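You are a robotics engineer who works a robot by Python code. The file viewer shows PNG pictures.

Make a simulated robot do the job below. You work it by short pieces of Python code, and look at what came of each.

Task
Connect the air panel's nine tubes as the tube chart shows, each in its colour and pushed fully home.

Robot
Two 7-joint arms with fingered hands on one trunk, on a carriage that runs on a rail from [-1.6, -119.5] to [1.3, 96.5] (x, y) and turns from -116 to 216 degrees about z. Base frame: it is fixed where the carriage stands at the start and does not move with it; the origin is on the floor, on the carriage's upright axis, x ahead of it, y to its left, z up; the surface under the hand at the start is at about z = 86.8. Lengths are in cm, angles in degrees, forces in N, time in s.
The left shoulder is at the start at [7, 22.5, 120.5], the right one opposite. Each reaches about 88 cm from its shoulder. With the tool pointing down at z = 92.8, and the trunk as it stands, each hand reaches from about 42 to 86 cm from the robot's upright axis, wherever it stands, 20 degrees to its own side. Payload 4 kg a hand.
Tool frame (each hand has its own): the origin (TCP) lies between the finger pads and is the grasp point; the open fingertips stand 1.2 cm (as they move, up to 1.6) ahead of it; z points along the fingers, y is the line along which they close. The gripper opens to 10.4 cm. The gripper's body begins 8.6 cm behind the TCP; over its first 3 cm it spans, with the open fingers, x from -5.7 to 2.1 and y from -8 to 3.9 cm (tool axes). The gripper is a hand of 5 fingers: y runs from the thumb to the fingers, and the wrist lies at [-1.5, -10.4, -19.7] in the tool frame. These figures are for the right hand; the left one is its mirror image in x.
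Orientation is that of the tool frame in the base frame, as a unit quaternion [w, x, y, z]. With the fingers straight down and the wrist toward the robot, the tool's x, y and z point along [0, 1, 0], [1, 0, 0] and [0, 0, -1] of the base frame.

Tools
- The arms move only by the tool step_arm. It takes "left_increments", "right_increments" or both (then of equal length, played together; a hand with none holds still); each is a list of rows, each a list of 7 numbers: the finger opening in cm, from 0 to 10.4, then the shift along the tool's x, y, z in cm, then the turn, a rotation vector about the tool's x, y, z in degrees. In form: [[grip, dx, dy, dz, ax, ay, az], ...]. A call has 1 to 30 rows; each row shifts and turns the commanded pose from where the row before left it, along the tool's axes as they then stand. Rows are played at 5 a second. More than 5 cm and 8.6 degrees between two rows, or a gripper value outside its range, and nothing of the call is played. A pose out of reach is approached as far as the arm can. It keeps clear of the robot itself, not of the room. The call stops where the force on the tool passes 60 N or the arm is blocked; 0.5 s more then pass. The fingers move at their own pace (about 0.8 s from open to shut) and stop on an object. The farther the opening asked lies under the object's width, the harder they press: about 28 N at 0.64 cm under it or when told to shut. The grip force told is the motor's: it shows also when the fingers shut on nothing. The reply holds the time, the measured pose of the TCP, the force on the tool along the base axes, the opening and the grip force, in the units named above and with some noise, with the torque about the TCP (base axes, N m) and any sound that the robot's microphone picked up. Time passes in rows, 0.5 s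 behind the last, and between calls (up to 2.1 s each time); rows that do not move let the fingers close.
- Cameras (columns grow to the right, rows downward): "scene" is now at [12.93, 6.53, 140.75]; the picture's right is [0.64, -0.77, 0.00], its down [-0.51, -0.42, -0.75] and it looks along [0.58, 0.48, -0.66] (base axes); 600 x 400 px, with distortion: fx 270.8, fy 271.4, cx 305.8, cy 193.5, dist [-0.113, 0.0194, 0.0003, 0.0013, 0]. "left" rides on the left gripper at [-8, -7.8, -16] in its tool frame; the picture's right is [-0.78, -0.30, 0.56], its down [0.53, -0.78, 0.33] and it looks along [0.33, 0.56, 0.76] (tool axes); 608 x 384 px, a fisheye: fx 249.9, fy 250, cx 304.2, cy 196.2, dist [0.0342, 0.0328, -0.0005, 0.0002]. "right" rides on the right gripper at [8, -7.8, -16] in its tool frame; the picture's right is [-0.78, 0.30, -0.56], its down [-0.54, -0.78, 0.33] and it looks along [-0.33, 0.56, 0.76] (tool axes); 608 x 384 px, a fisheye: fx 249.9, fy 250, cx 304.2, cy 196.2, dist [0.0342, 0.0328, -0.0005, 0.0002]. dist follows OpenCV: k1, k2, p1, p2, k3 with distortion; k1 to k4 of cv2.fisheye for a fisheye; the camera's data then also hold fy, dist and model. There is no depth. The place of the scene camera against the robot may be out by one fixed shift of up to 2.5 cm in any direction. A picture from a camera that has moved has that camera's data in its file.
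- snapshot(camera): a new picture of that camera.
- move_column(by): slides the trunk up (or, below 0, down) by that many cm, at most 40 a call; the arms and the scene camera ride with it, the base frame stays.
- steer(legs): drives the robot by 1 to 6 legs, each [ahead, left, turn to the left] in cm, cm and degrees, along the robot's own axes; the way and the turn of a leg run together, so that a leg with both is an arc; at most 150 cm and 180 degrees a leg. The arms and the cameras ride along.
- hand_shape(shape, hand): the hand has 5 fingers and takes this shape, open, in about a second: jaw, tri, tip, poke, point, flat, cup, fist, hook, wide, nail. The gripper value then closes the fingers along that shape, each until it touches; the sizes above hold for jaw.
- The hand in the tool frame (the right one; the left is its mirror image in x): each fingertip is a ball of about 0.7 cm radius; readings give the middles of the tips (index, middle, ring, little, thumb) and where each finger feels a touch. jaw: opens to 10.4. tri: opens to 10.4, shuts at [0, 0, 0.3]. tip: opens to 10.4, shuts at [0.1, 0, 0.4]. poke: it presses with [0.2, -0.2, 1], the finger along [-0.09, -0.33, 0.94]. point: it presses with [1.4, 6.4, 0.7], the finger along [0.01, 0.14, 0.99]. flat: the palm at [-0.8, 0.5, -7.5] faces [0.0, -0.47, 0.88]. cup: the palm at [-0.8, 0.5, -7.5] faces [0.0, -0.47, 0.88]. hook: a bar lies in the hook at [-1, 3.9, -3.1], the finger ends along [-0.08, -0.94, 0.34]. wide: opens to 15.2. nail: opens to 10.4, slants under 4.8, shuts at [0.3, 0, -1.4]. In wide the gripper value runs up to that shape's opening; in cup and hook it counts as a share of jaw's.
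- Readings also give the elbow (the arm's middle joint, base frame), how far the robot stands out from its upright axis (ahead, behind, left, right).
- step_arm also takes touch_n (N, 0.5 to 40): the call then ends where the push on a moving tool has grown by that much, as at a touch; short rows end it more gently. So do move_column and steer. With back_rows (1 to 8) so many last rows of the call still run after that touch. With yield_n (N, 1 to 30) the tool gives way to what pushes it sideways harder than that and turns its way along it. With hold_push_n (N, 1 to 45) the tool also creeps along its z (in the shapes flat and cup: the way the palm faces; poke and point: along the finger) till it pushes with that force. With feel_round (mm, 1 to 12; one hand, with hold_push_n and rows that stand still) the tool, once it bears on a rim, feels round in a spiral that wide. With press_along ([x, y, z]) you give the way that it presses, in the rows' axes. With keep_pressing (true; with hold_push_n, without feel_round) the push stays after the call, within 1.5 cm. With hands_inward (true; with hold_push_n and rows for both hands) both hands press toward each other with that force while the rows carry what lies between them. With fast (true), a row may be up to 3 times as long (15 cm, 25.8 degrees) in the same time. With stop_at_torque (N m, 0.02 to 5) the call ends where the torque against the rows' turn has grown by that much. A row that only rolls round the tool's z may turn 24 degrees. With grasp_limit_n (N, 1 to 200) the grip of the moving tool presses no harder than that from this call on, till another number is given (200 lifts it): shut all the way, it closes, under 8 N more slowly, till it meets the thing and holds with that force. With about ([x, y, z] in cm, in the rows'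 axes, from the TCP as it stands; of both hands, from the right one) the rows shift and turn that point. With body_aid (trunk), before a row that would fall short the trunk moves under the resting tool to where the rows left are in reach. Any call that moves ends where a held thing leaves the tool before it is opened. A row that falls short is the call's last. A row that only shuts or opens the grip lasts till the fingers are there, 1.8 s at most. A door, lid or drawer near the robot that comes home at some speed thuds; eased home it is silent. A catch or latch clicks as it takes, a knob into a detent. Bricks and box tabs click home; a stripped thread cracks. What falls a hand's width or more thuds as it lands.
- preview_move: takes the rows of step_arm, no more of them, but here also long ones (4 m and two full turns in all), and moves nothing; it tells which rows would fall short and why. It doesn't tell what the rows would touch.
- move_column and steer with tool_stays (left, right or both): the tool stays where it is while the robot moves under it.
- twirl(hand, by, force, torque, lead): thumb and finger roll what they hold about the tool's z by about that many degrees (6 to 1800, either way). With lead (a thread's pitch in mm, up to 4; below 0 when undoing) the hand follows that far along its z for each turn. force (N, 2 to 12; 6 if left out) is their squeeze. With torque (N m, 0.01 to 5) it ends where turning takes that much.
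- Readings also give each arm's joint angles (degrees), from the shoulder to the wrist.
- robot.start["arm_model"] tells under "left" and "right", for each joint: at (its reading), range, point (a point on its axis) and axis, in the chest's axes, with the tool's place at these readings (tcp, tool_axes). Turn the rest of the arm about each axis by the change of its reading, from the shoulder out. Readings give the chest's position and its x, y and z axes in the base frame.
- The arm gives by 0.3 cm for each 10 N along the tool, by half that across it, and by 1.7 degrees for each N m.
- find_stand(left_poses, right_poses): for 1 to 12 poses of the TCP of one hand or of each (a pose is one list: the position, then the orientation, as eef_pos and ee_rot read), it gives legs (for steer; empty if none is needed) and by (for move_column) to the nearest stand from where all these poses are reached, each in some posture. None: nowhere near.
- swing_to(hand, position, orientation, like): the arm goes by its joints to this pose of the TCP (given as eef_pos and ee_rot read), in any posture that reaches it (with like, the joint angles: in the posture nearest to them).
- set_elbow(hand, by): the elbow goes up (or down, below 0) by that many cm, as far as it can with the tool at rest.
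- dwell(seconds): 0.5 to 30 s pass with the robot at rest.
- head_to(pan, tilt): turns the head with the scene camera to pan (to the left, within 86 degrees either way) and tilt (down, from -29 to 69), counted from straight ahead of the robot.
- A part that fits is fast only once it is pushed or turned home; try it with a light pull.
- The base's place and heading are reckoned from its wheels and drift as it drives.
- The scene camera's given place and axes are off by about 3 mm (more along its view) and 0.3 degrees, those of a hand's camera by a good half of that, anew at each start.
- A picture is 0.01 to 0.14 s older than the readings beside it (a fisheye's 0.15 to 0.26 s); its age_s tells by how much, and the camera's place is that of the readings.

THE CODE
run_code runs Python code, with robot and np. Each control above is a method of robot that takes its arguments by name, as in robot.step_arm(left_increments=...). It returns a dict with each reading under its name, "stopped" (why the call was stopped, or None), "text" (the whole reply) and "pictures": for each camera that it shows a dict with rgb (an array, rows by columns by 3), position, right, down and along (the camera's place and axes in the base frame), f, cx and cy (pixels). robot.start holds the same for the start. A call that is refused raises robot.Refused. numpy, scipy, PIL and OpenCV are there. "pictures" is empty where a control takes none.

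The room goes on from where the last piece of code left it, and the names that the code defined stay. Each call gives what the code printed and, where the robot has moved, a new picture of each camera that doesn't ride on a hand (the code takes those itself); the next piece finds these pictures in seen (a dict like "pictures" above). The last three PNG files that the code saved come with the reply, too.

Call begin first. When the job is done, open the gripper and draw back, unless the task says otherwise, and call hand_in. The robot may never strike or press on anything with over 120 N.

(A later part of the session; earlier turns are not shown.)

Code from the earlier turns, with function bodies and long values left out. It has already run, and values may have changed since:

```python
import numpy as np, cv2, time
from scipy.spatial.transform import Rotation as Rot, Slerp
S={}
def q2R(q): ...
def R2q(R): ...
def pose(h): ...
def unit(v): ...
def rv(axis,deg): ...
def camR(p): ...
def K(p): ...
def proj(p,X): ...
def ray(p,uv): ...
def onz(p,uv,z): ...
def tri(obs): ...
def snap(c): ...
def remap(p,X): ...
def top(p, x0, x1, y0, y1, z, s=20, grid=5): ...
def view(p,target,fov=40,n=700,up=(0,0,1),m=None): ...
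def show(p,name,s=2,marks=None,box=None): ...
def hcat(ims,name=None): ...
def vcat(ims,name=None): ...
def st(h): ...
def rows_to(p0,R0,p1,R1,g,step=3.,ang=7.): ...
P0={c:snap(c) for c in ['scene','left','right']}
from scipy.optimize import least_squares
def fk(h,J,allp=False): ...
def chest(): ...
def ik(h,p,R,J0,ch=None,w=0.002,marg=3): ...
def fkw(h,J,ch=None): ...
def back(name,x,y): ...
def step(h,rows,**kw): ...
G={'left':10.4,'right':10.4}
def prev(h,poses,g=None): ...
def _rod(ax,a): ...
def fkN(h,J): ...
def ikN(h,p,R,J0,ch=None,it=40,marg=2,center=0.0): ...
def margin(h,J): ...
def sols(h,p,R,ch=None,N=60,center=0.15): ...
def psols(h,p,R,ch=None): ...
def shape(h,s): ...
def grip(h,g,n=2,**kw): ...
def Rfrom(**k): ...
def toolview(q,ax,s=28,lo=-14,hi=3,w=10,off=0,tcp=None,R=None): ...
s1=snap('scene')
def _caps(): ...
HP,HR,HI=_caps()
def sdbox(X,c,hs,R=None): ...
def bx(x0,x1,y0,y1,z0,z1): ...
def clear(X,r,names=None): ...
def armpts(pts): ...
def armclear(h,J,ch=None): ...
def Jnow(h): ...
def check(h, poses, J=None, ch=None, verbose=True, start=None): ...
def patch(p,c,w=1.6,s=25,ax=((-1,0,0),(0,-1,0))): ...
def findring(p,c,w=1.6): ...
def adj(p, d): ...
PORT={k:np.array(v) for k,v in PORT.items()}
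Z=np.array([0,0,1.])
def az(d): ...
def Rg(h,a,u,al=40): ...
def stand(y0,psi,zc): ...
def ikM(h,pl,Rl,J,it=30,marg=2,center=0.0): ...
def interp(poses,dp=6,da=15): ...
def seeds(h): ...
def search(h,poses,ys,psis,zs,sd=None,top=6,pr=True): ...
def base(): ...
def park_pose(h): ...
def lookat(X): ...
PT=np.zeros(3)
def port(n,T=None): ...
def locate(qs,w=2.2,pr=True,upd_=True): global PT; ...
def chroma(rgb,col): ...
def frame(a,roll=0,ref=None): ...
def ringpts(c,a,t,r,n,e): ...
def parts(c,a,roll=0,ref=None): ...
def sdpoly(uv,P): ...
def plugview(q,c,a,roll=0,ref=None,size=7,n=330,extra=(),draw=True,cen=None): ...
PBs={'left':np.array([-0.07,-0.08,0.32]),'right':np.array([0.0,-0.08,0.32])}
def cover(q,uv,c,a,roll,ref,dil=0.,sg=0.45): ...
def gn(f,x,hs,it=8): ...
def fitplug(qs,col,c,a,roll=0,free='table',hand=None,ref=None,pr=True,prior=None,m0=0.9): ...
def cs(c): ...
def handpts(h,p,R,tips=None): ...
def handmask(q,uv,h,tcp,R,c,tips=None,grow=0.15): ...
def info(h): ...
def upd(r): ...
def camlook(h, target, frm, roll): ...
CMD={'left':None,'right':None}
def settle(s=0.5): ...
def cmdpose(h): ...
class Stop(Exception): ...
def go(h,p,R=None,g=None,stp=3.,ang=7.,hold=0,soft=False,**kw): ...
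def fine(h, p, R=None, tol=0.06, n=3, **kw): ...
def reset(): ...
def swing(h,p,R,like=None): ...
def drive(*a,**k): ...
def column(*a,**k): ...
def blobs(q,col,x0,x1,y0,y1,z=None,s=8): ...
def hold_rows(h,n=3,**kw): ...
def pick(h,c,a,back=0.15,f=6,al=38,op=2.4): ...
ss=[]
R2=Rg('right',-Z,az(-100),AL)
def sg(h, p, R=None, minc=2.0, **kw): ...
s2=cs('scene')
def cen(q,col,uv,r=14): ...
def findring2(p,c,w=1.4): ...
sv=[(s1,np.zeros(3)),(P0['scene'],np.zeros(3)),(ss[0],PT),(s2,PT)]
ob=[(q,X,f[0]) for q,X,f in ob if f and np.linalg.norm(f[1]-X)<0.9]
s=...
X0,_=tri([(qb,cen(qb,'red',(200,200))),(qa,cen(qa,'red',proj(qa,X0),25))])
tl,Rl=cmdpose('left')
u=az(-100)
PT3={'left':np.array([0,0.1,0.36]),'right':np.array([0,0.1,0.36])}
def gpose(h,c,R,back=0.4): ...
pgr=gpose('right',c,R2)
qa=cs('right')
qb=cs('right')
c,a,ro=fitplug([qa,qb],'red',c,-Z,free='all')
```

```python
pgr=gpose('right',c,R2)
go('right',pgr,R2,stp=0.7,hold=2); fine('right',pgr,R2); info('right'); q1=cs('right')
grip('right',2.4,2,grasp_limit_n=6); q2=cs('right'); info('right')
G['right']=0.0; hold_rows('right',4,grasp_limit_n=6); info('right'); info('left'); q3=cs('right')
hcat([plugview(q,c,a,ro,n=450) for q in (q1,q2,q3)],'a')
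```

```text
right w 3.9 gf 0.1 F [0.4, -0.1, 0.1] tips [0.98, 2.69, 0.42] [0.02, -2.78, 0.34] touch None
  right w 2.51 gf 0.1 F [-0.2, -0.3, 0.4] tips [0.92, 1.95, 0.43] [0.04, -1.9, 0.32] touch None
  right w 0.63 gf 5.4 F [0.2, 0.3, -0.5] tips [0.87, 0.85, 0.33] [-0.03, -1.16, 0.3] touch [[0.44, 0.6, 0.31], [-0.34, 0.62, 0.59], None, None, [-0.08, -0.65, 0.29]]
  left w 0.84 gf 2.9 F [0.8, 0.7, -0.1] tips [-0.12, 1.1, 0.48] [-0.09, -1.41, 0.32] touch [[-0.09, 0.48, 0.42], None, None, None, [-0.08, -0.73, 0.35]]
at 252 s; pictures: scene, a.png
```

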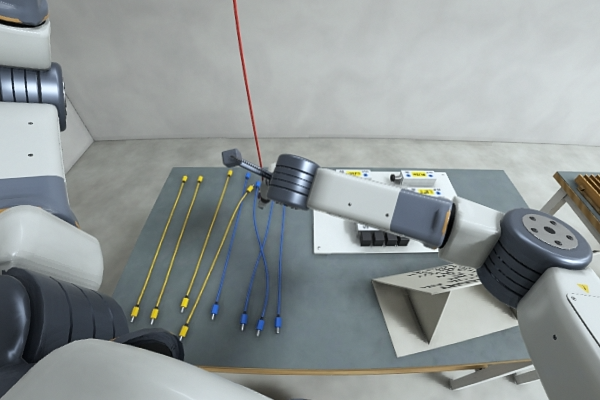

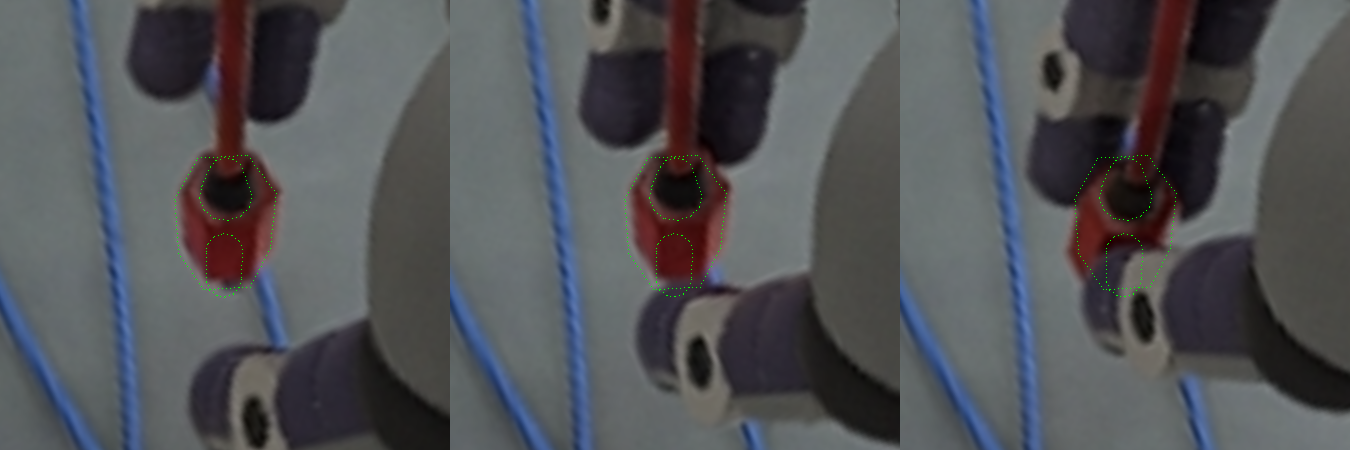

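```python
qq=[]
for f in (10,15,21,28):
    hold_rows('right',4,grasp_limit_n=f); info('right'); print(S['right_fingertips'][1]); qq.append(cs('right'))
    if S['stopped']: break
hcat([plugview(q,c,a,ro,n=380) for q in qq],'a'); info('left')
```

```text
right w 0.63 gf 10.1 F [0.1, 0.2, -0.6] tips [0.89, 0.76, 0.44] [-0.03, -1.16, 0.3] touch [[0.48, 0.48, 0.28], [-0.43, 0.69, 0.73], None, None, [0.0, -0.69, 0.27]]
[-0.88, 0.81, 0.41]
  right w 0.38 gf 15.0 F [-0.5, -0.4, 0.1] tips [1.1, 0.78, 0.47] [0.05, -1.04, 0.26] touch [[0.6, 0.58, 0.24], [-0.44, 0.65, 0.76], None, None, [0.05, -0.49, 0.18]]
[-0.94, 0.84, 0.49]
  right w 0.0 gf 16.7 F [0.2, 0.0, 0.7] tips [1.0, 0.47, 0.43] [0.21, 0.12, -0.08] touch [[0.87, 0.95, -0.4], [-0.56, 1.47, -0.6], None, None, None]
[-1.04, 0.07, 0.15]
  right w 0.0 gf 19.8 F [0.9, -1.2, -1.5] tips [1.22, 0.6, 0.45] [0.22, 0.15, 0.12] touch [[0.95, 0.85, -0.3], [-0.24, 1.28, -0.7], None, None, [0.25, 0.37, 0.08]]
[-0.95, -0.17, 0.05]
  left w 0.84 gf 2.9 F [0.8, -0.1, -0.1] tips [-0.12, 1.1, 0.48] [-0.09, -1.41, 0.32] touch [[-0.14, 0.54, 0.38], None, None, None, [-0.12, -0.71, 0.2]]
at 257 s; pictures: scene, a.png
```

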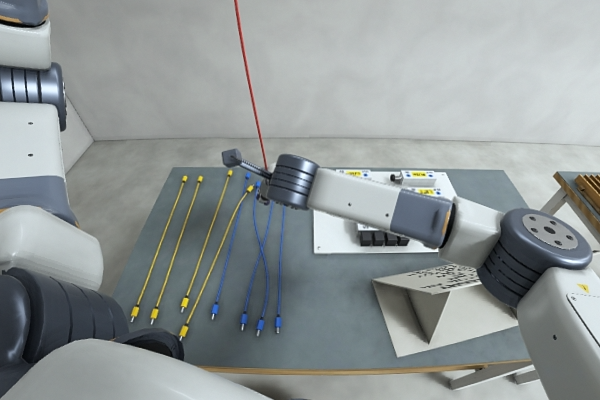

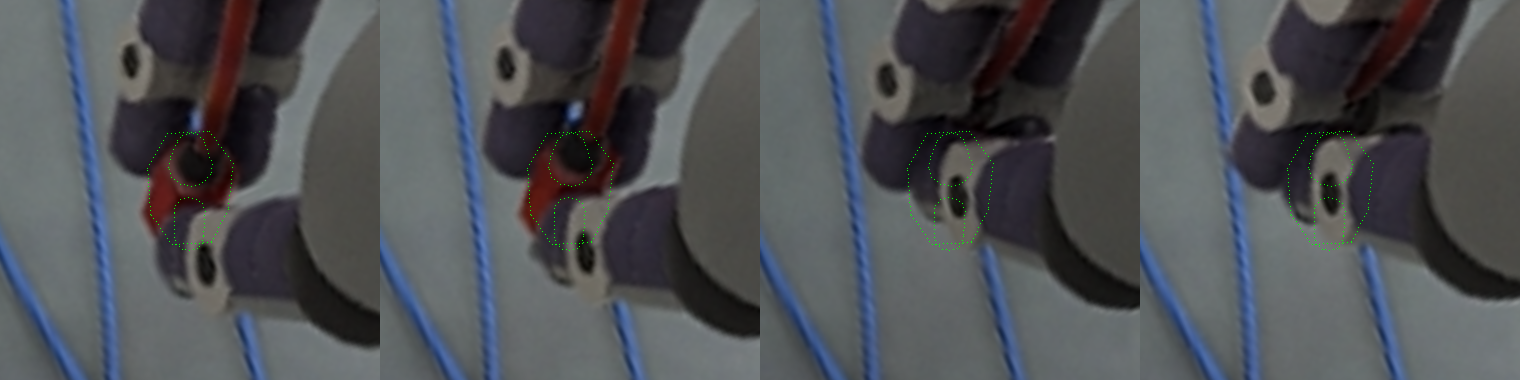

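```python
grip('right',1.5,2,grasp_limit_n=8); info('right'); q1=cs('right')
grip('right',4.0,3); settle(1); info('right'); info('left'); q2=cs('right')
hcat([plugview(q,c,a,ro,n=450,size=12) for q in (q1,q2)],'a')
```

```text
right w 1.91 gf 0.0 F [-0.5, 0.5, -0.4] tips [0.81, 1.46, 0.32] [0.03, -1.48, 0.32] touch [[1.07, 2.82, -0.43], [-0.3, 2.76, -0.46], None, None, None]
  right w 4.09 gf 0.0 F [-0.4, -0.2, 0.7] tips [0.9, 2.71, 0.35] [-0.02, -2.79, 0.32] touch [[1.01, 3.93, -0.52], [-0.32, 4.01, -0.56], None, None, None]
  left w 0.66 gf 3.3 F [0.0, 0.2, -0.3] tips [-0.12, 1.1, 0.48] [-0.02, -1.27, 0.36] touch [[-0.04, 0.59, 0.36], None, None, None, [0.03, -0.76, 0.26]]
at 264 s; pictures: scene, a.png
```

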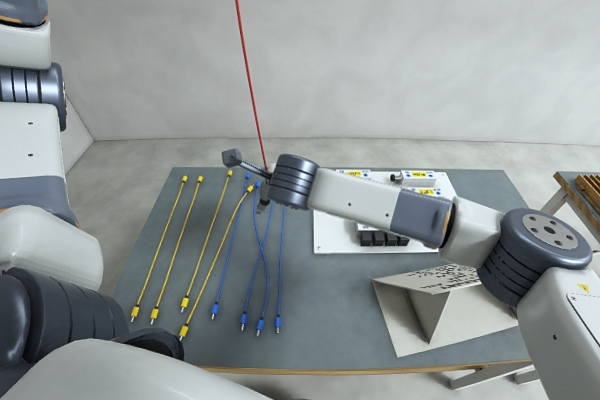

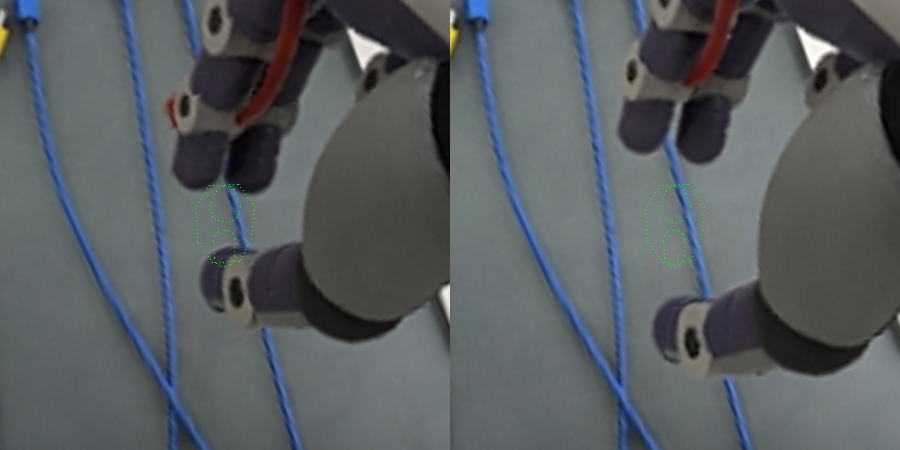

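```python
tl,Rl=cmdpose('left'); go('left',tl+[0,0,-3],Rl,stp=1)
shape('right','tip'); settle(1); info('right'); info('left'); q1=cs('right')
show(q1,'a')
```

```text
right w 10.4 gf 0.0 F [0.3, -0.4, -0.2] tips [0.03, 5.74, 0.2] [-0.04, -5.9, 0.15] touch None
  left w 0.66 gf 3.2 F [-0.6, 0.5, 0.2] tips [-0.06, 1.04, 0.47] [-0.02, -1.27, 0.36] touch [[-0.15, 0.51, 0.38], None, None, None, [0.04, -0.85, 0.32]]
at 268 s; pictures: scene, a.png
```

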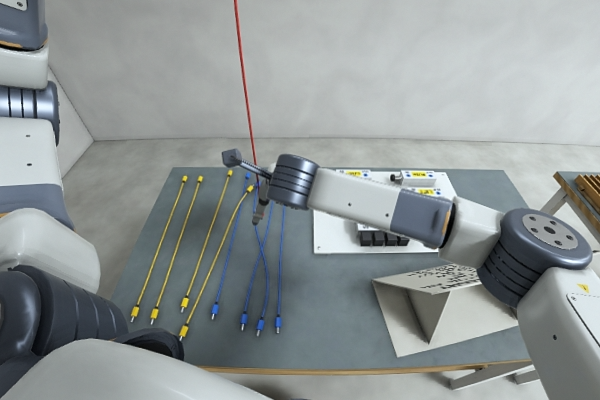

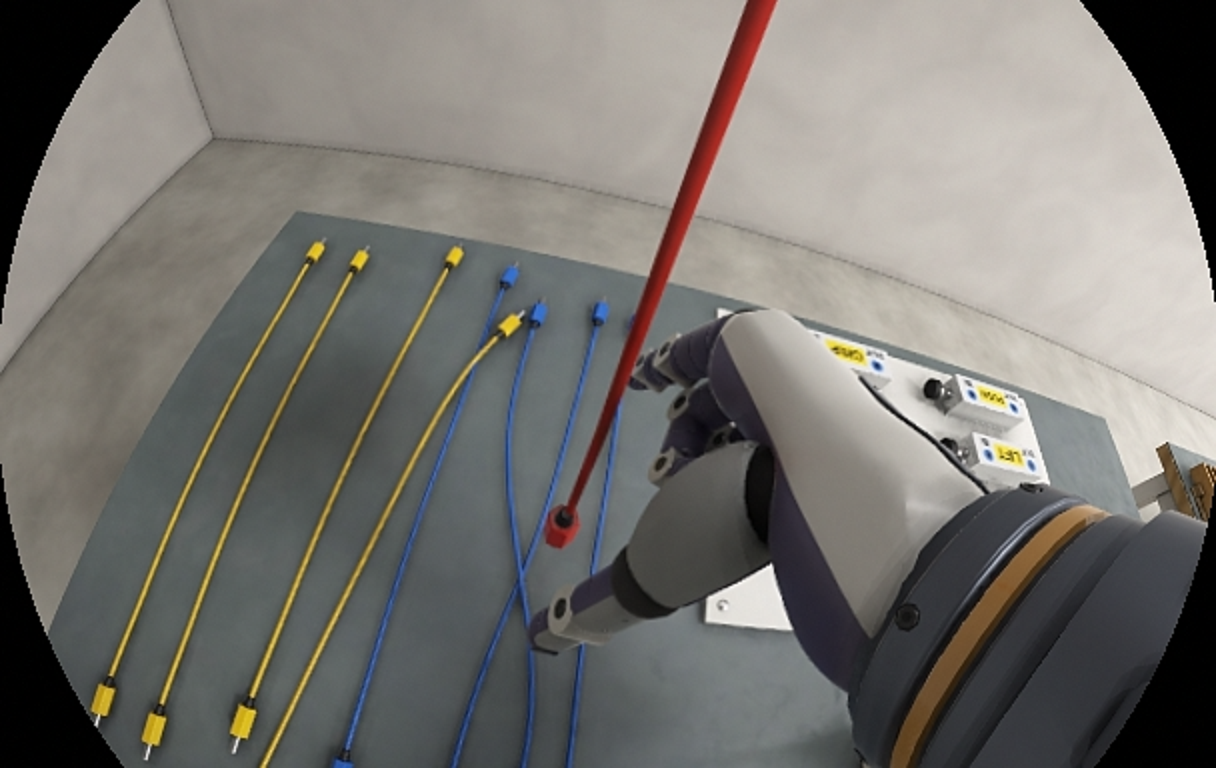

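```python
grip('right',4.0,2); tl,Rl=cmdpose('left'); go('left',tl+[0,0,3],Rl,stp=0.6); settle(3)
def gpose(h,c,R,back=0.3,PB=None): return c+back*Z-R@(PBs[h] if PB is None else PB)
def hangfit(h,col,c,ph,al=25,nm='a'):
    R2=Rg(h,-Z,az(ph),al); u=az(ph); pgr=gpose(h,c,R2)
    sg(h,pgr+5*u,R2); sg(h,pgr+12*u-4*Z,R2); settle(); qa=cs(h)
    sg(h,pgr+4.5*u,R2); settle(); qb=cs(h)
    X0,e=tri([(q,cen(q,col,proj(q,c),30)) for q in (qa,qb)]); 
    c,a,ro=fitplug([qa,qb],col,X0+[0,0,.4],-Z,free='all')
    hcat([plugview(q,c,a,ro,n=400) for q in (qa,qb)],nm)
    return c,a,ro
c,a,ro=hangfit('right','red',c,-100)
def flatphi(ro,ph):  # hand azimuth whose pinch axis meets two flats
    v=90-ro; k=np.round((ph-v)/60); return v+60*k
ph=flatphi(ro,-100); print(ph)
```

```text
right at [ 54.2  51.  107.4] arm clr 7.6 chart marg 19 [  76.   -4.  -92.   89. -139.   61.  -86.]
  right at [ 53.1  43.9 103.4] arm clr 4.8 chart marg 22 [  73.    7.  -95.   94. -142.   55.  -87.]
  right at [ 54.5  51.4 107.5] arm clr 7.7 chart marg 18 [  76.   -5.  -92.   88. -139.   61.  -85.]
plug [ 55.9   55.6  106.63] a [ 0.03  0.02 -1.  ] az 32.3 el -88.3 roll -9 rms 0.146 dil [ 0.28 -0.39]
-80.97810060196474
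at 283 s; pictures: scene, a.png
```

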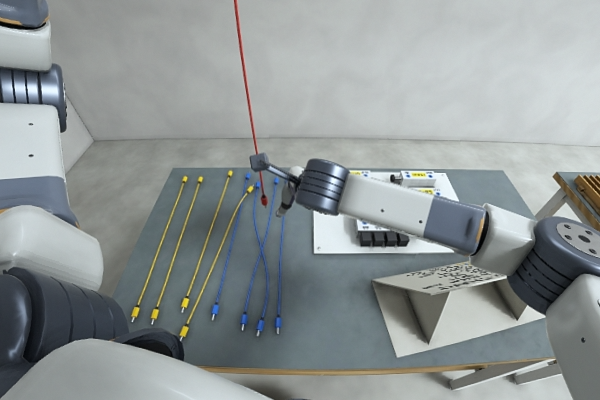

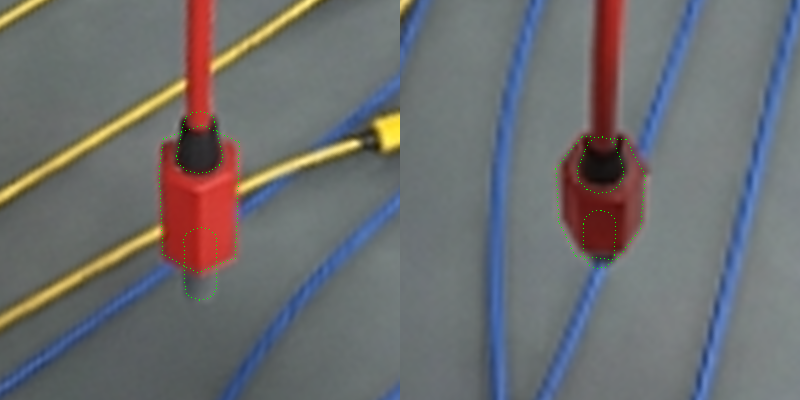

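```python
R2=Rg('right',-Z,az(ph),25); pgr=gpose('right',c,R2,0.2)
sg('right',pgr+4*az(ph),R2); go('right',pgr,R2,stp=0.7,hold=2); fine('right',pgr,R2)
grip('right',2.4,2,grasp_limit_n=6); qq=[cs('right')]; info('right')
G['right']=0.0
for f in (6,10,14,18):
    hold_rows('right',4,grasp_limit_n=f); info('right'); qq.append(cs('right'))
    if S['stopped'] or S['right_grip_width']<0.2: break
hcat([plugview(q,c,a,ro,n=310,size=6) for q in qq],'a')
```

```text
right at [ 56.8  51.8 107. ] arm clr 8.4 chart marg 17 [  78.   -6.  -93.   76. -118.   44. -118.]
  right w 2.22 gf 0.1 F [0.6, 0.4, -1.0] tips [0.02, 1.94, 0.4] [0.04, -2.01, 0.27] touch None
  right w 0.77 gf 6.1 F [-0.3, 0.1, -0.1] tips [0.13, 1.05, 0.44] [-0.06, -1.17, 0.28] touch [[0.12, 0.69, 0.4], None, None, None, [-0.01, -0.57, 0.28]]
  right w 0.65 gf 9.9 F [0.7, 0.4, 0.5] tips [0.13, 1.05, 0.44] [-0.06, -1.17, 0.28] touch [[0.02, 0.69, 0.45], None, None, None, [-0.05, -0.55, 0.35]]
  right w 0.62 gf 13.7 F [0.5, 0.1, -0.7] tips [0.13, 1.05, 0.44] [0.03, -1.08, 0.33] touch [[0.07, 0.71, 0.41], None, None, None, [0.0, -0.55, 0.28]]
  right w 0.7 gf 17.7 F [0.2, 0.3, -0.1] tips [0.13, 1.05, 0.44] [0.07, -1.01, 0.3] touch [[0.12, 0.66, 0.36], None, None, None, [0.08, -0.57, 0.27]]
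at 295 s; pictures: scene, a.png
```

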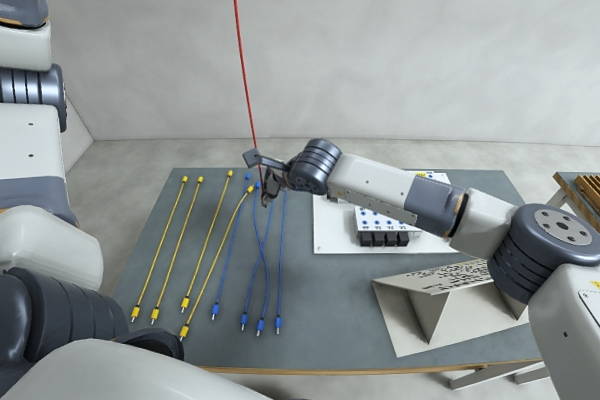

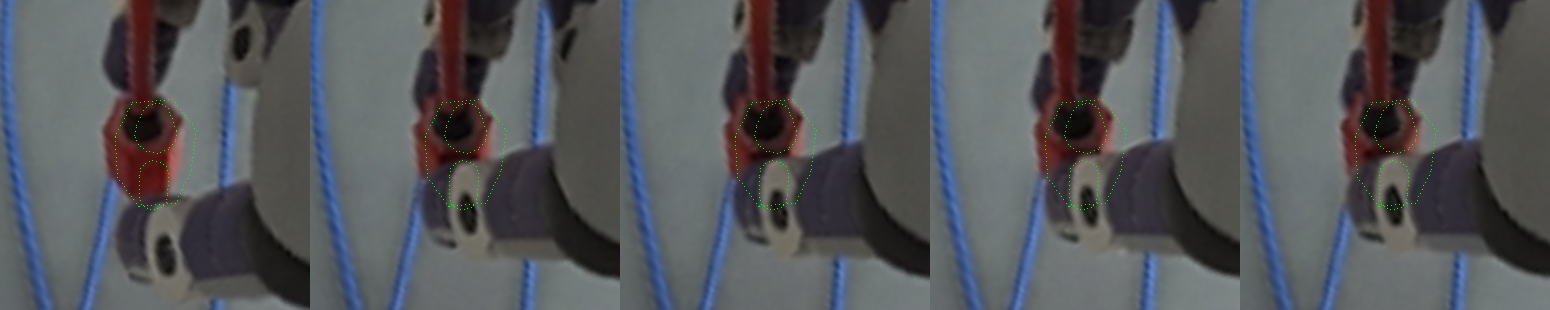

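```python
lib13=r'''
def rowsn(p0,R0,p1,R1,g,n):
    w=Rot.from_matrix(R0.T@R1).as_rotvec(); rows=[]; R=R0.copy(); dR=Rot.from_rotvec(w/n).as_matrix()
    for i in range(n):
        rows.append([float(g)]+[float(x) for x in R.T@(np.array(p1)-p0)/n]+[float(x) for x in np.degrees(w/n)]); R=R@dR
    return rows
def gap(pl,Rl,pr,Rr):
    return (np.linalg.norm(handpts('left',pl,Rl)[:,None]-handpts('right',pr,Rr)[None],axis=2)-HR[:,None]-HR[None]).min()
def check2(wps,pr=True):
    cur={h:cmdpose(h) for h in('left','right')}; J={h:Jnow(h) for h in cur}; ok=True
    for L,Rr in wps:
        tg={'left':L or cur['left'],'right':Rr or cur['right']}; s=''
        for h in cur:
            o=check(h,[tg[h]],J=J[h],start=cur[h],verbose=False)[0]; J[h]=o[4]
            s+=' | %s err %.1f m %.0f arm %.1f hand %.1f %s'%(h[0],o[0],o[1],o[2][0],o[3][0],np.round(o[4]).astype(int)); ok&=o[0]<0.6 and o[2][0]>2
        g=99;dm=0
        for t in np.linspace(0,1,7):
            P={h:(cur[h][0]+(np.array(tg[h][0])-cur[h][0])*t,cur[h][1]@Rot.from_rotvec(t*Rot.from_matrix(cur[h][1].T@tg[h][1]).as_rotvec()).as_matrix()) for h in cur}
            g=min(g,gap(*P['left'],*P['right'])); 
        dm=np.linalg.norm(P['left'][0]-P['right'][0]); ok&=g>1.5
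        if pr: print('  gap %.1f dist %.0f'%(g,dm)+s)
        cur={h:(np.array(tg[h][0],float),tg[h][1]) for h in cur}
    return ok
def go2(L,Rr,stp=2.,ang=6.,**kw):
    cur={h:cmdpose(h) for h in('left','right')}; tg={'left':L or cur['left'],'right':Rr or cur['right']}
    n=max(len(rows_to(*cur[h],*tg[h],0,stp,ang)) for h in cur); rows={h:rowsn(*cur[h],*tg[h],G[h],n) for h in cur}
    for i in range(0,n,30):
        r=upd(robot.step_arm(left_increments=rows['left'][i:i+30],right_increments=rows['right'][i:i+30],**kw))
        if r['stopped']: CMD['left']=CMD['right']=None; raise Stop(r['stopped'])
    for h in cur:
        CMD[h]=(np.array(tg[h][0],float),tg[h][1]); p1,R1=pose(h); e=np.linalg.norm(p1-tg[h][0]); ea=np.degrees(Rot.from_matrix(R1.T@tg[h][1]).magnitude())
        if e>0.7 or ea>3:
            print(h,'off by',np.round(p1-tg[h][0],1),round(ea,1),Jnow(h)); CMD[h]=None
            if e>2 or ea>8: raise Stop('fell short')
'''
open('lib13.py','w').write(lib13); exec(lib13)
hold_rows('right',3,grasp_limit_n=13); info('right')
RL=Rg('left',-Z,az(90),30); RLm=Rg('left',unit([.3,.7,-.5]),Z,35)
wps=[(None,([56,50,120],R2)),(([58,76,140],Rg('left',az(30),Z,38)),([56,48,124],R2)),(([56,76,120],RLm),([56,48,130],R2)),(([55,66,104],RL),([56,50,133],R2))]
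print(check2(wps))
```

```text
STOP stopped in row 3 (right hand): the held thing left the tool; the commanded pose is now the measured one
  right w 0.4 gf 12.7 F [-0.4, -0.5, 0.1] tips [0.36, -0.26, 0.0] [-0.61, 0.26, -0.19] touch None
  gap 15.4 dist 35 | l err 0.0 m 23 arm 40.3 hand 54.6 [103  62 -36 101  99 -92 -51] | r err 0.0 m 15 arm 11.3 hand 22.6 [  90   -3  -84   82 -107   55 -120]
  gap 13.6 dist 32 | l err 0.0 m 15 arm 40.3 hand 53.0 [ 87 109 -45 129  82 -73 -27] | r err 0.0 m 23 arm 18.1 hand 29.5 [  93    0  -81   82 -102   58 -123]
  gap 19.2 dist 30 | l err 0.0 m 8 arm 40.3 hand 32.9 [ 77 111 -69 136  63 -70  29] | r err 0.0 m 21 arm 21.2 hand 34.5 [  98   -2  -77   78  -97   62 -125]
  gap 16.7 dist 33 | l err 0.0 m 9 arm 29.3 hand 17.0 [  82  107 -112  128   37  -24   90] | r err 0.0 m 18 arm 22.9 hand 37.6 [ 101   -5  -75   75  -95   64 -125]
True
at 297 s; pictures: scene
```

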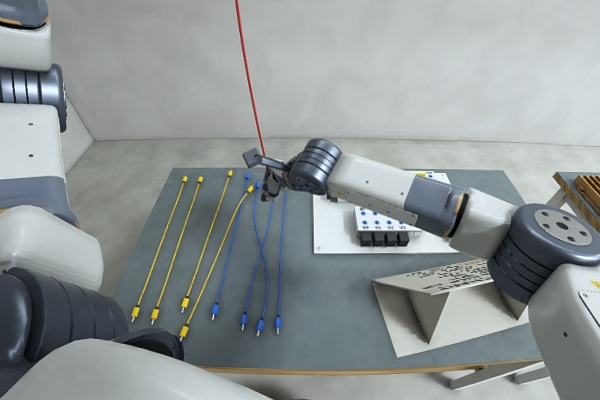

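```python
grip('right',4.0,3,grasp_limit_n=6); info('left')
ql=cs('left'); lookat(pose('left')[0]); s2=cs('scene')
tl,Rl=pose('left'); cl=tl+Rl@PBs['left']
hcat([plugview(ql,cl,az(-17),0,n=500),plugview(s2,cl,az(-17),0,n=500,size=25)],'a'); q1=cs('right'); show(q1,'b',1.5)
```

```text
left w 0.66 gf 3.0 F [1.3, -0.1, -0.5] tips [-0.05, 0.96, 0.49] [-0.02, -1.27, 0.36] touch [[-0.02, 0.48, 0.35], None, None, None, [-0.02, -0.85, 0.32]]
at 301 s; pictures: scene, a.png, b.png
```

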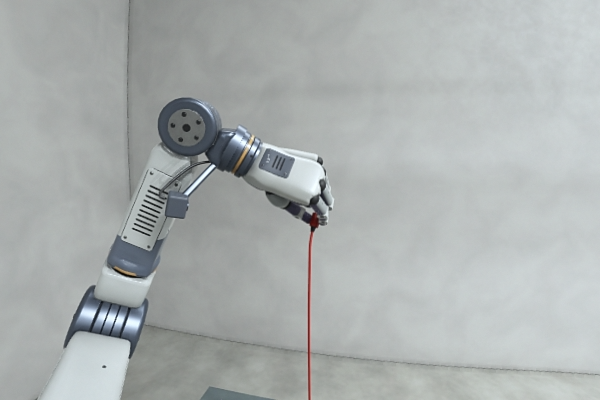

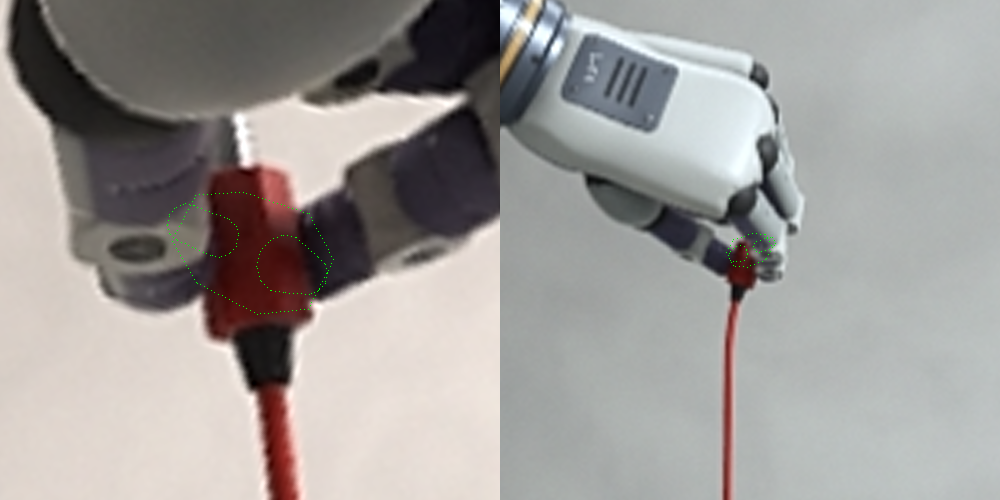

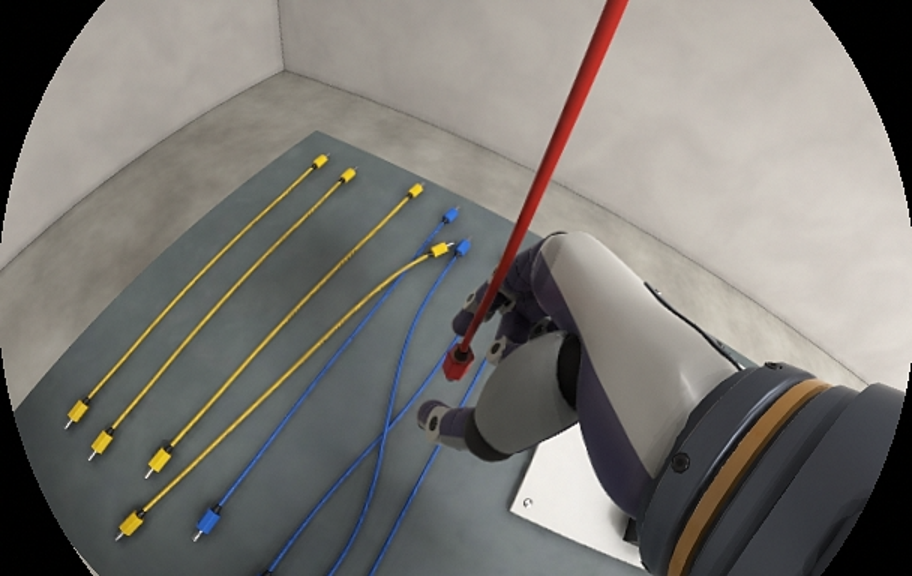

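```python
sg('right',pgr+6*az(ph),R2); shape('right','tri'); grip('right',3.6,3); lookat([58,52,108])
c,a,ro=hangfit('right','red',c,-95,20)
ph=flatphi(ro,-95); print(ph)
def hanggrab(h,col,c,a,ro,ph,al=20,f=7,back=0.35,nm='b'):
    R2=Rg(h,a,az(ph),al); pgr=c-back*a-R2@PT3[h]
    sg(h,pgr+3.5*az(ph),R2); go(h,pgr,R2,stp=0.7,hold=2); fine(h,pgr,R2,n=1)
    grip(h,2.4,1,grasp_limit_n=f); qq=[cs(h)]
    G[h]=0.0; hold_rows(h,5,grasp_limit_n=f); info(h); qq.append(cs(h))
    hcat([plugview(q,c,a,ro,n=400,size=6) for q in qq],nm); return R2
R2=hanggrab('right','red',c,a,ro,ph)
```

```text
right at [ 57.   49.4 107.2] arm clr 8.8 chart marg 20 [  79.   -3.  -93.   77. -115.   44. -120.]
  right at [ 55.6  50.6 107.3] arm clr 8.5 chart marg 17 [  78.   -6.  -92.   84. -134.   60.  -96.]
  right at [ 55.1  43.4 103.1] arm clr 5.6 chart marg 27 [  75.    4.  -95.   88. -136.   54.  -99.]
  right at [ 55.8  51.  107.3] arm clr 8.3 chart marg 16 [  77.   -7.  -92.   83. -135.   60.  -96.]
plug [ 56.43  55.58 106.46] a [ 0. -0. -1.] az -48.6 el -89.8 roll -12 rms 0.121 dil [ 0.17 -0.54]
-78.31308795304227
  right at [ 57.2  52.  107.1] arm clr 8.9 chart marg 14 [  78.   -9.  -91.   74. -118.   49. -124.]
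  right w 0.64 gf 5.0 F [0.5, 0.0, 0.9] tips [0.85, 1.04, 0.4] [0.01, -0.93, 0.28] touch [[0.73, 0.81, 0.27], [-0.39, 0.47, 0.52], None, None, [0.14, -0.4, 0.35]]
at 319 s; pictures: scene, a.png, b.png
```

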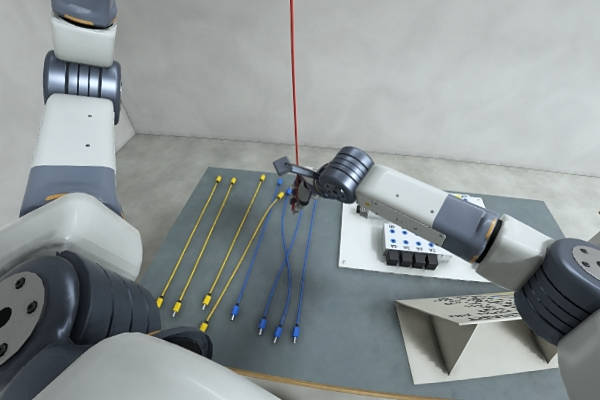

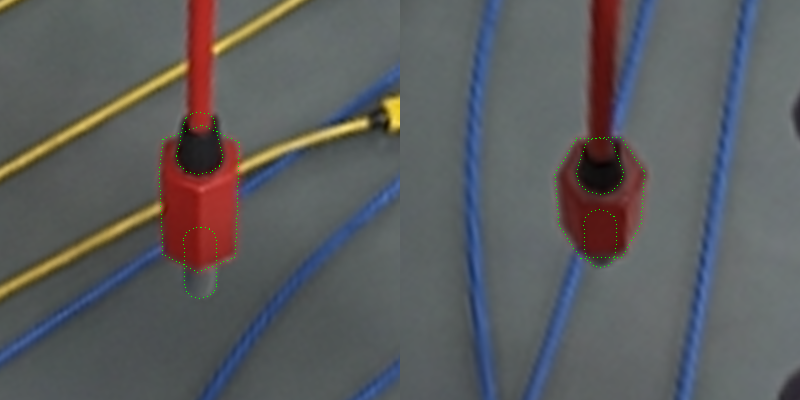

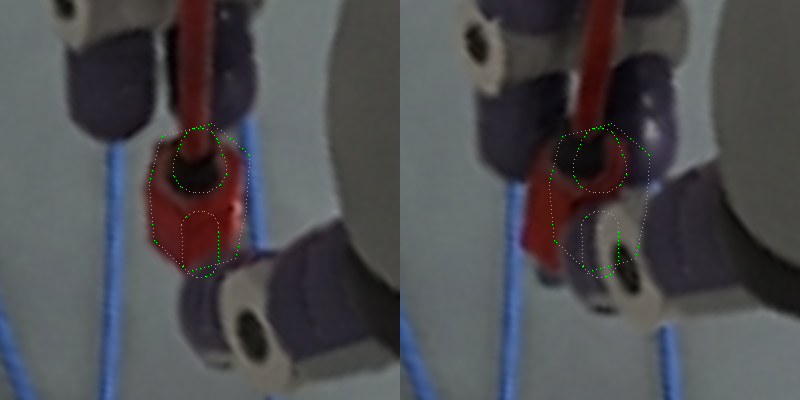

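```python
R2=Rg('right',-Z,az(-85),20)
RL=Rg('left',-Z,az(90),30); RLm=Rg('left',unit([.3,.7,-.5]),Z,35)
wps=[(None,([56,50,120],R2)),(([60,76,140],Rg('left',az(30),Z,38)),([56,48,124],R2)),(([60,76,120],RLm),([56,48,130],R2)),(([58,66,104],RL),([56,50,132],R2))]
print(check2(wps)); lookat([56,58,122]); ss=[];qq=[]
for w in wps:
    go2(*w,stp=1.5,ang=5); info('left'); info('right'); ss.append(cs('scene')); qq.append(cs('right'))
hcat([show(s,None,1.3,box=(130,0,430,400)) for s in ss],'a')
hcat([plugview(q,q['tcp']+q['R']@PT3['right'],-Z,0,n=380,size=7) for q in qq],'b')
```

```text
gap 15.3 dist 35 | l err 0.0 m 23 arm 40.3 hand 54.6 [103  62 -36 101  99 -92 -51] | r err 0.0 m 13 arm 11.3 hand 23.9 [  90   -5  -83   82 -113   62 -114]
  gap 12.8 dist 32 | l err 0.0 m 18 arm 40.3 hand 53.0 [ 85 107 -45 126  80 -72 -28] | r err 0.0 m 20 arm 18.1 hand 30.4 [  93   -3  -80   83 -109   64 -118]
  gap 17.3 dist 30 | l err 0.0 m 14 arm 40.3 hand 32.9 [ 74 106 -67 128  62 -70  27] | r err 0.0 m 19 arm 21.3 hand 34.9 [  98   -4  -75   79 -103   68 -120]
  gap 15.1 dist 32 | l err 0.0 m 16 arm 29.3 hand 17.0 [  74  102 -104  123   41  -22   89] | r err 0.0 m 16 arm 22.5 hand 37.1 [ 101   -7  -74   76 -102   70 -120]
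True
  left w 0.66 gf 2.7 F [-0.4, -0.3, 0.4] tips [-0.05, 0.96, 0.49] [-0.02, -1.27, 0.36] touch [[-0.09, 0.45, 0.4], None, None, None, [0.02, -0.82, 0.26]]
  right w 0.61 gf 4.9 F [-0.2, -0.8, 0.2] tips [0.91, 1.05, 0.42] [0.01, -0.93, 0.28] touch [[0.72, 0.97, 0.32], [-0.42, 0.39, 0.51], None, None, [0.09, -0.45, 0.3]]
  left w 0.66 gf 2.4 F [-0.2, -0.2, 0.5] tips [-0.05, 0.96, 0.49] [-0.02, -1.27, 0.36] touch [[-0.15, 0.5, 0.4], None, None, None, [0.03, -0.75, 0.29]]
  right w 0.61 gf 4.7 F [0.4, 0.3, -0.5] tips [0.91, 1.05, 0.42] [0.0, -1.03, 0.18] touch [[0.64, 0.89, 0.31], [-0.43, 0.42, 0.49], None, None, [0.1, -0.44, 0.36]]
  left w 0.66 gf 3.3 F [0.7, 0.1, -0.6] tips [-0.05, 0.96, 0.49] [-0.02, -1.27, 0.36] touch [[-0.12, 0.53, 0.41], None, None, None, [-0.09, -0.85, 0.29]]
  right w 0.61 gf 4.8 F [-0.4, 1.4, -0.8] tips [0.91, 1.05, 0.42] [0.0, -1.03, 0.18] touch [[0.67, 0.86, 0.26], [-0.35, 0.41, 0.63], None, None, [0.2, -0.39, 0.33]]
  left w 0.66 gf 2.5 F [-0.4, 0.3, 0.4] tips [-0.05, 0.96, 0.49] [-0.02, -1.27, 0.36] touch [[-0.07, 0.53, 0.37], None, None, None, [-0.06, -0.81, 0.32]]
  right w 0.61 gf 4.5 F [0.9, -0.5, 0.0] tips [0.91, 1.05, 0.42] [0.0, -1.03, 0.18] touch [[0.64, 0.95, 0.33], [-0.42, 0.36, 0.65], None, None, [0.05, -0.39, 0.28]]
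at 334 s; pictures: scene, a.png, b.png
```

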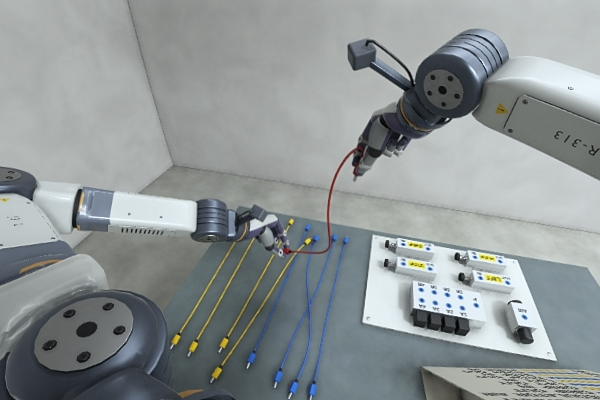

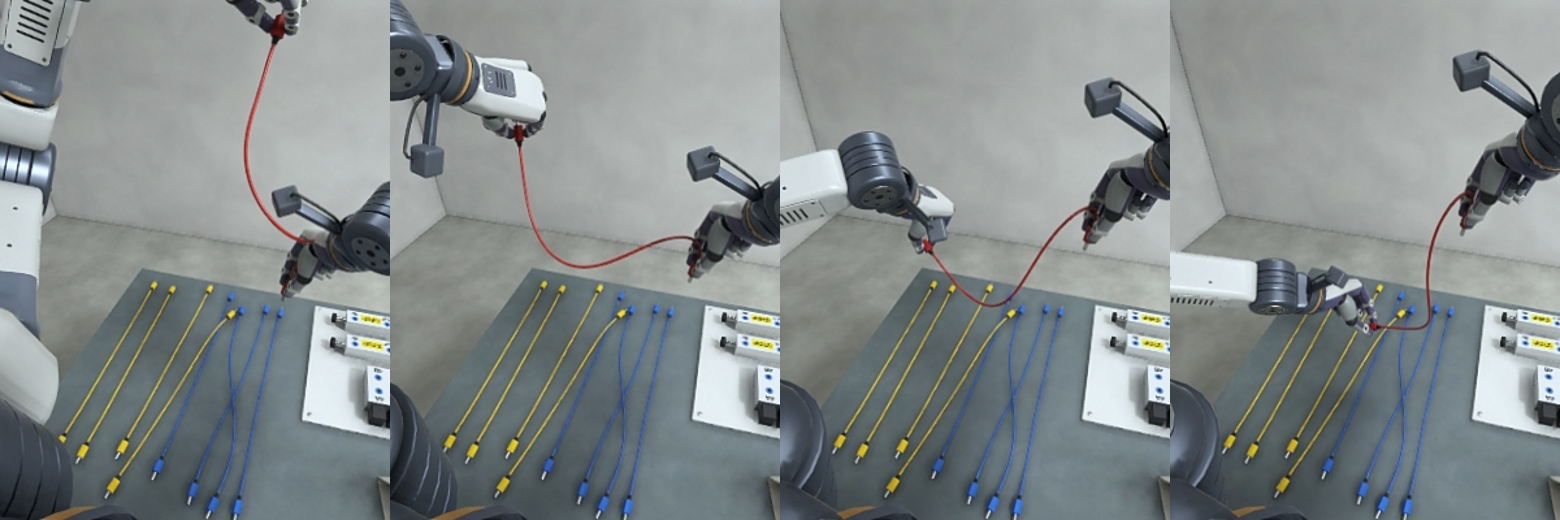

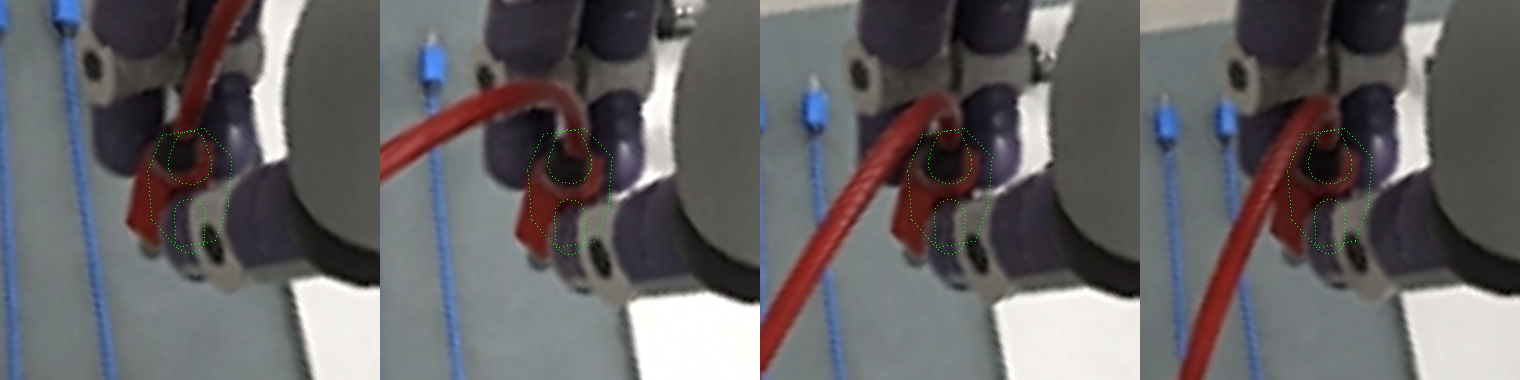

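```python
go('left',[55,61,102],RL,stp=1); grip('left',3.5,2); go('left',[56,74,102],RL,stp=1.5)
shape('left','tri'); grip('left',3.6,3); settle(2); info('right'); info('left')
s2=cs('scene'); ql=cs('left'); show(ql,'a'); show(s2,'b',3,box=(200,100,450,330))
```

```text
right w 0.61 gf 4.5 F [0.2, -0.1, -0.9] tips [0.91, 1.05, 0.42] [-0.03, -0.92, 0.3] touch [[0.69, 0.83, 0.28], [-0.39, 0.46, 0.71], None, None, [0.11, -0.35, 0.27]]
  left w 3.73 gf 0.1 F [-0.2, -0.2, -0.5] tips [-0.8, 2.53, 0.3] [0.04, -2.58, 0.33] touch None
at 345 s; pictures: scene, a.png, b.png
```

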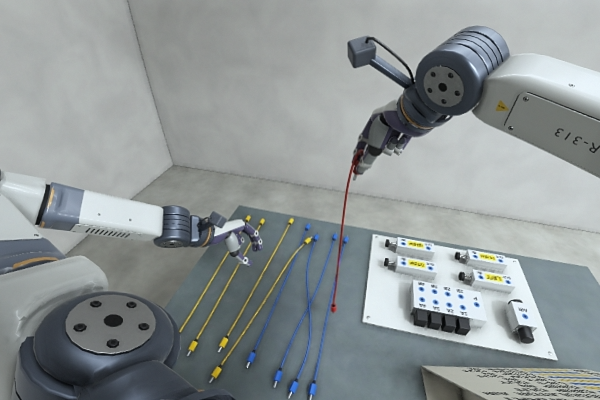

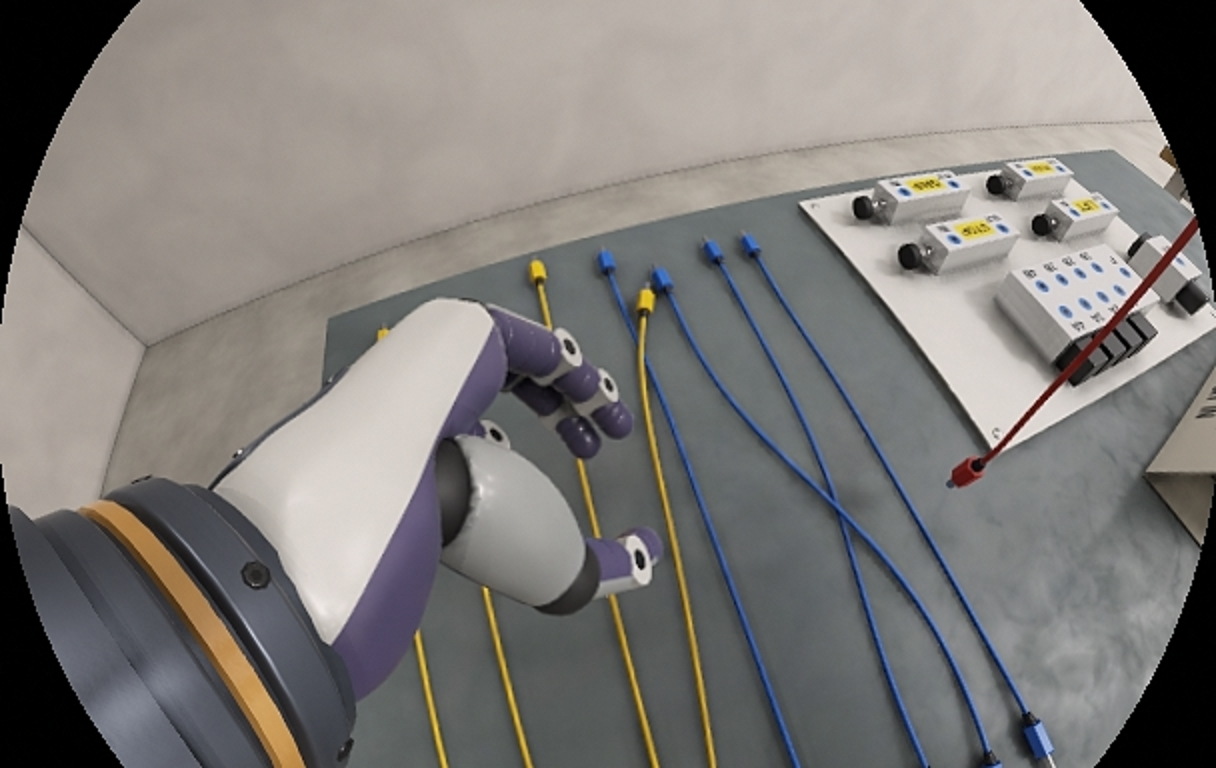

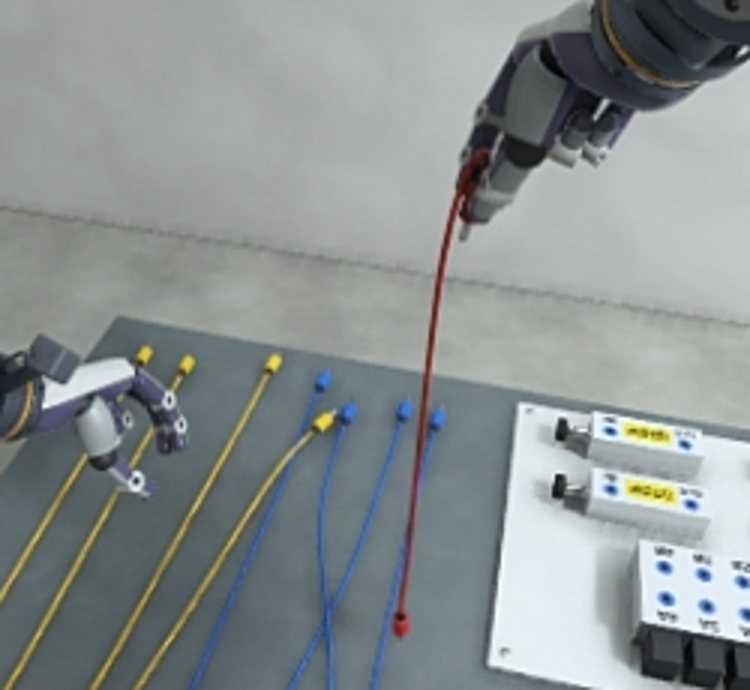

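```python
X0,e=tri([(ql,cen(ql,'red',(483,236))),(s2,cen(s2,'red',(333,308),6))]); print(X0,e)
check2([(None,([61,48,134],R2)),((X0+[5,10,-2],Rg('left',-Z,az(90),20)),None),((X0+[5,-2,2],Rg('left',-Z,az(90),20)),None)])
go('right',[61,48,134],R2,stp=0.7); settle(2)
c,a,ro=hangfit('left','red',X0+[5,-2,2],90,20)
ph=flatphi(ro,85); print(ph)
```

```text
[52.69 52.02 92.13] [0.09, 0.05]
  gap 25.5 dist 42 | l err 0.0 m 26 arm 27.3 hand 15.0 [ 56 110 -97 118  42  -5  85] | r err 0.0 m 13 arm 26.0 hand 40.4 [ 109  -10  -83   60  -86   62 -132]
  gap 26.1 dist 46 | l err 0.0 m 1 arm 17.2 hand 3.1 [  93   76 -146  114   -6  -35  141] | r err 0.0 m 13 arm 26.0 hand 40.4 [ 109  -10  -83   60  -86   62 -132]
  gap 20.3 dist 40 | l err 0.0 m 2 arm 18.5 hand 4.5 [  96   58 -141  118   11  -49  141] | r err 0.0 m 13 arm 26.0 hand 40.4 [ 109  -10  -83   60  -86   62 -132]
  left at [57.9 55.3 94.7] arm clr 21.8 table marg 25 [  80.   74. -121.  119.   12.  -45.  123.]
  left at [57.8 62.2 90.8] arm clr 17.8 table marg 26 [  72.   80. -121.  114.    1.  -34.  128.]
  left at [57.6 54.5 94.7] arm clr 21.8 table marg 24 [  81.   73. -122.  120.   12.  -46.  124.]
plug [57.83 50.2  94.2 ] a [ 0.08 -0.04 -1.  ] az -26.3 el -84.8 roll 14 rms 0.174 dil [-0.1  -0.12]
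76.3513525772466
at 355 s; pictures: scene, a.png
```

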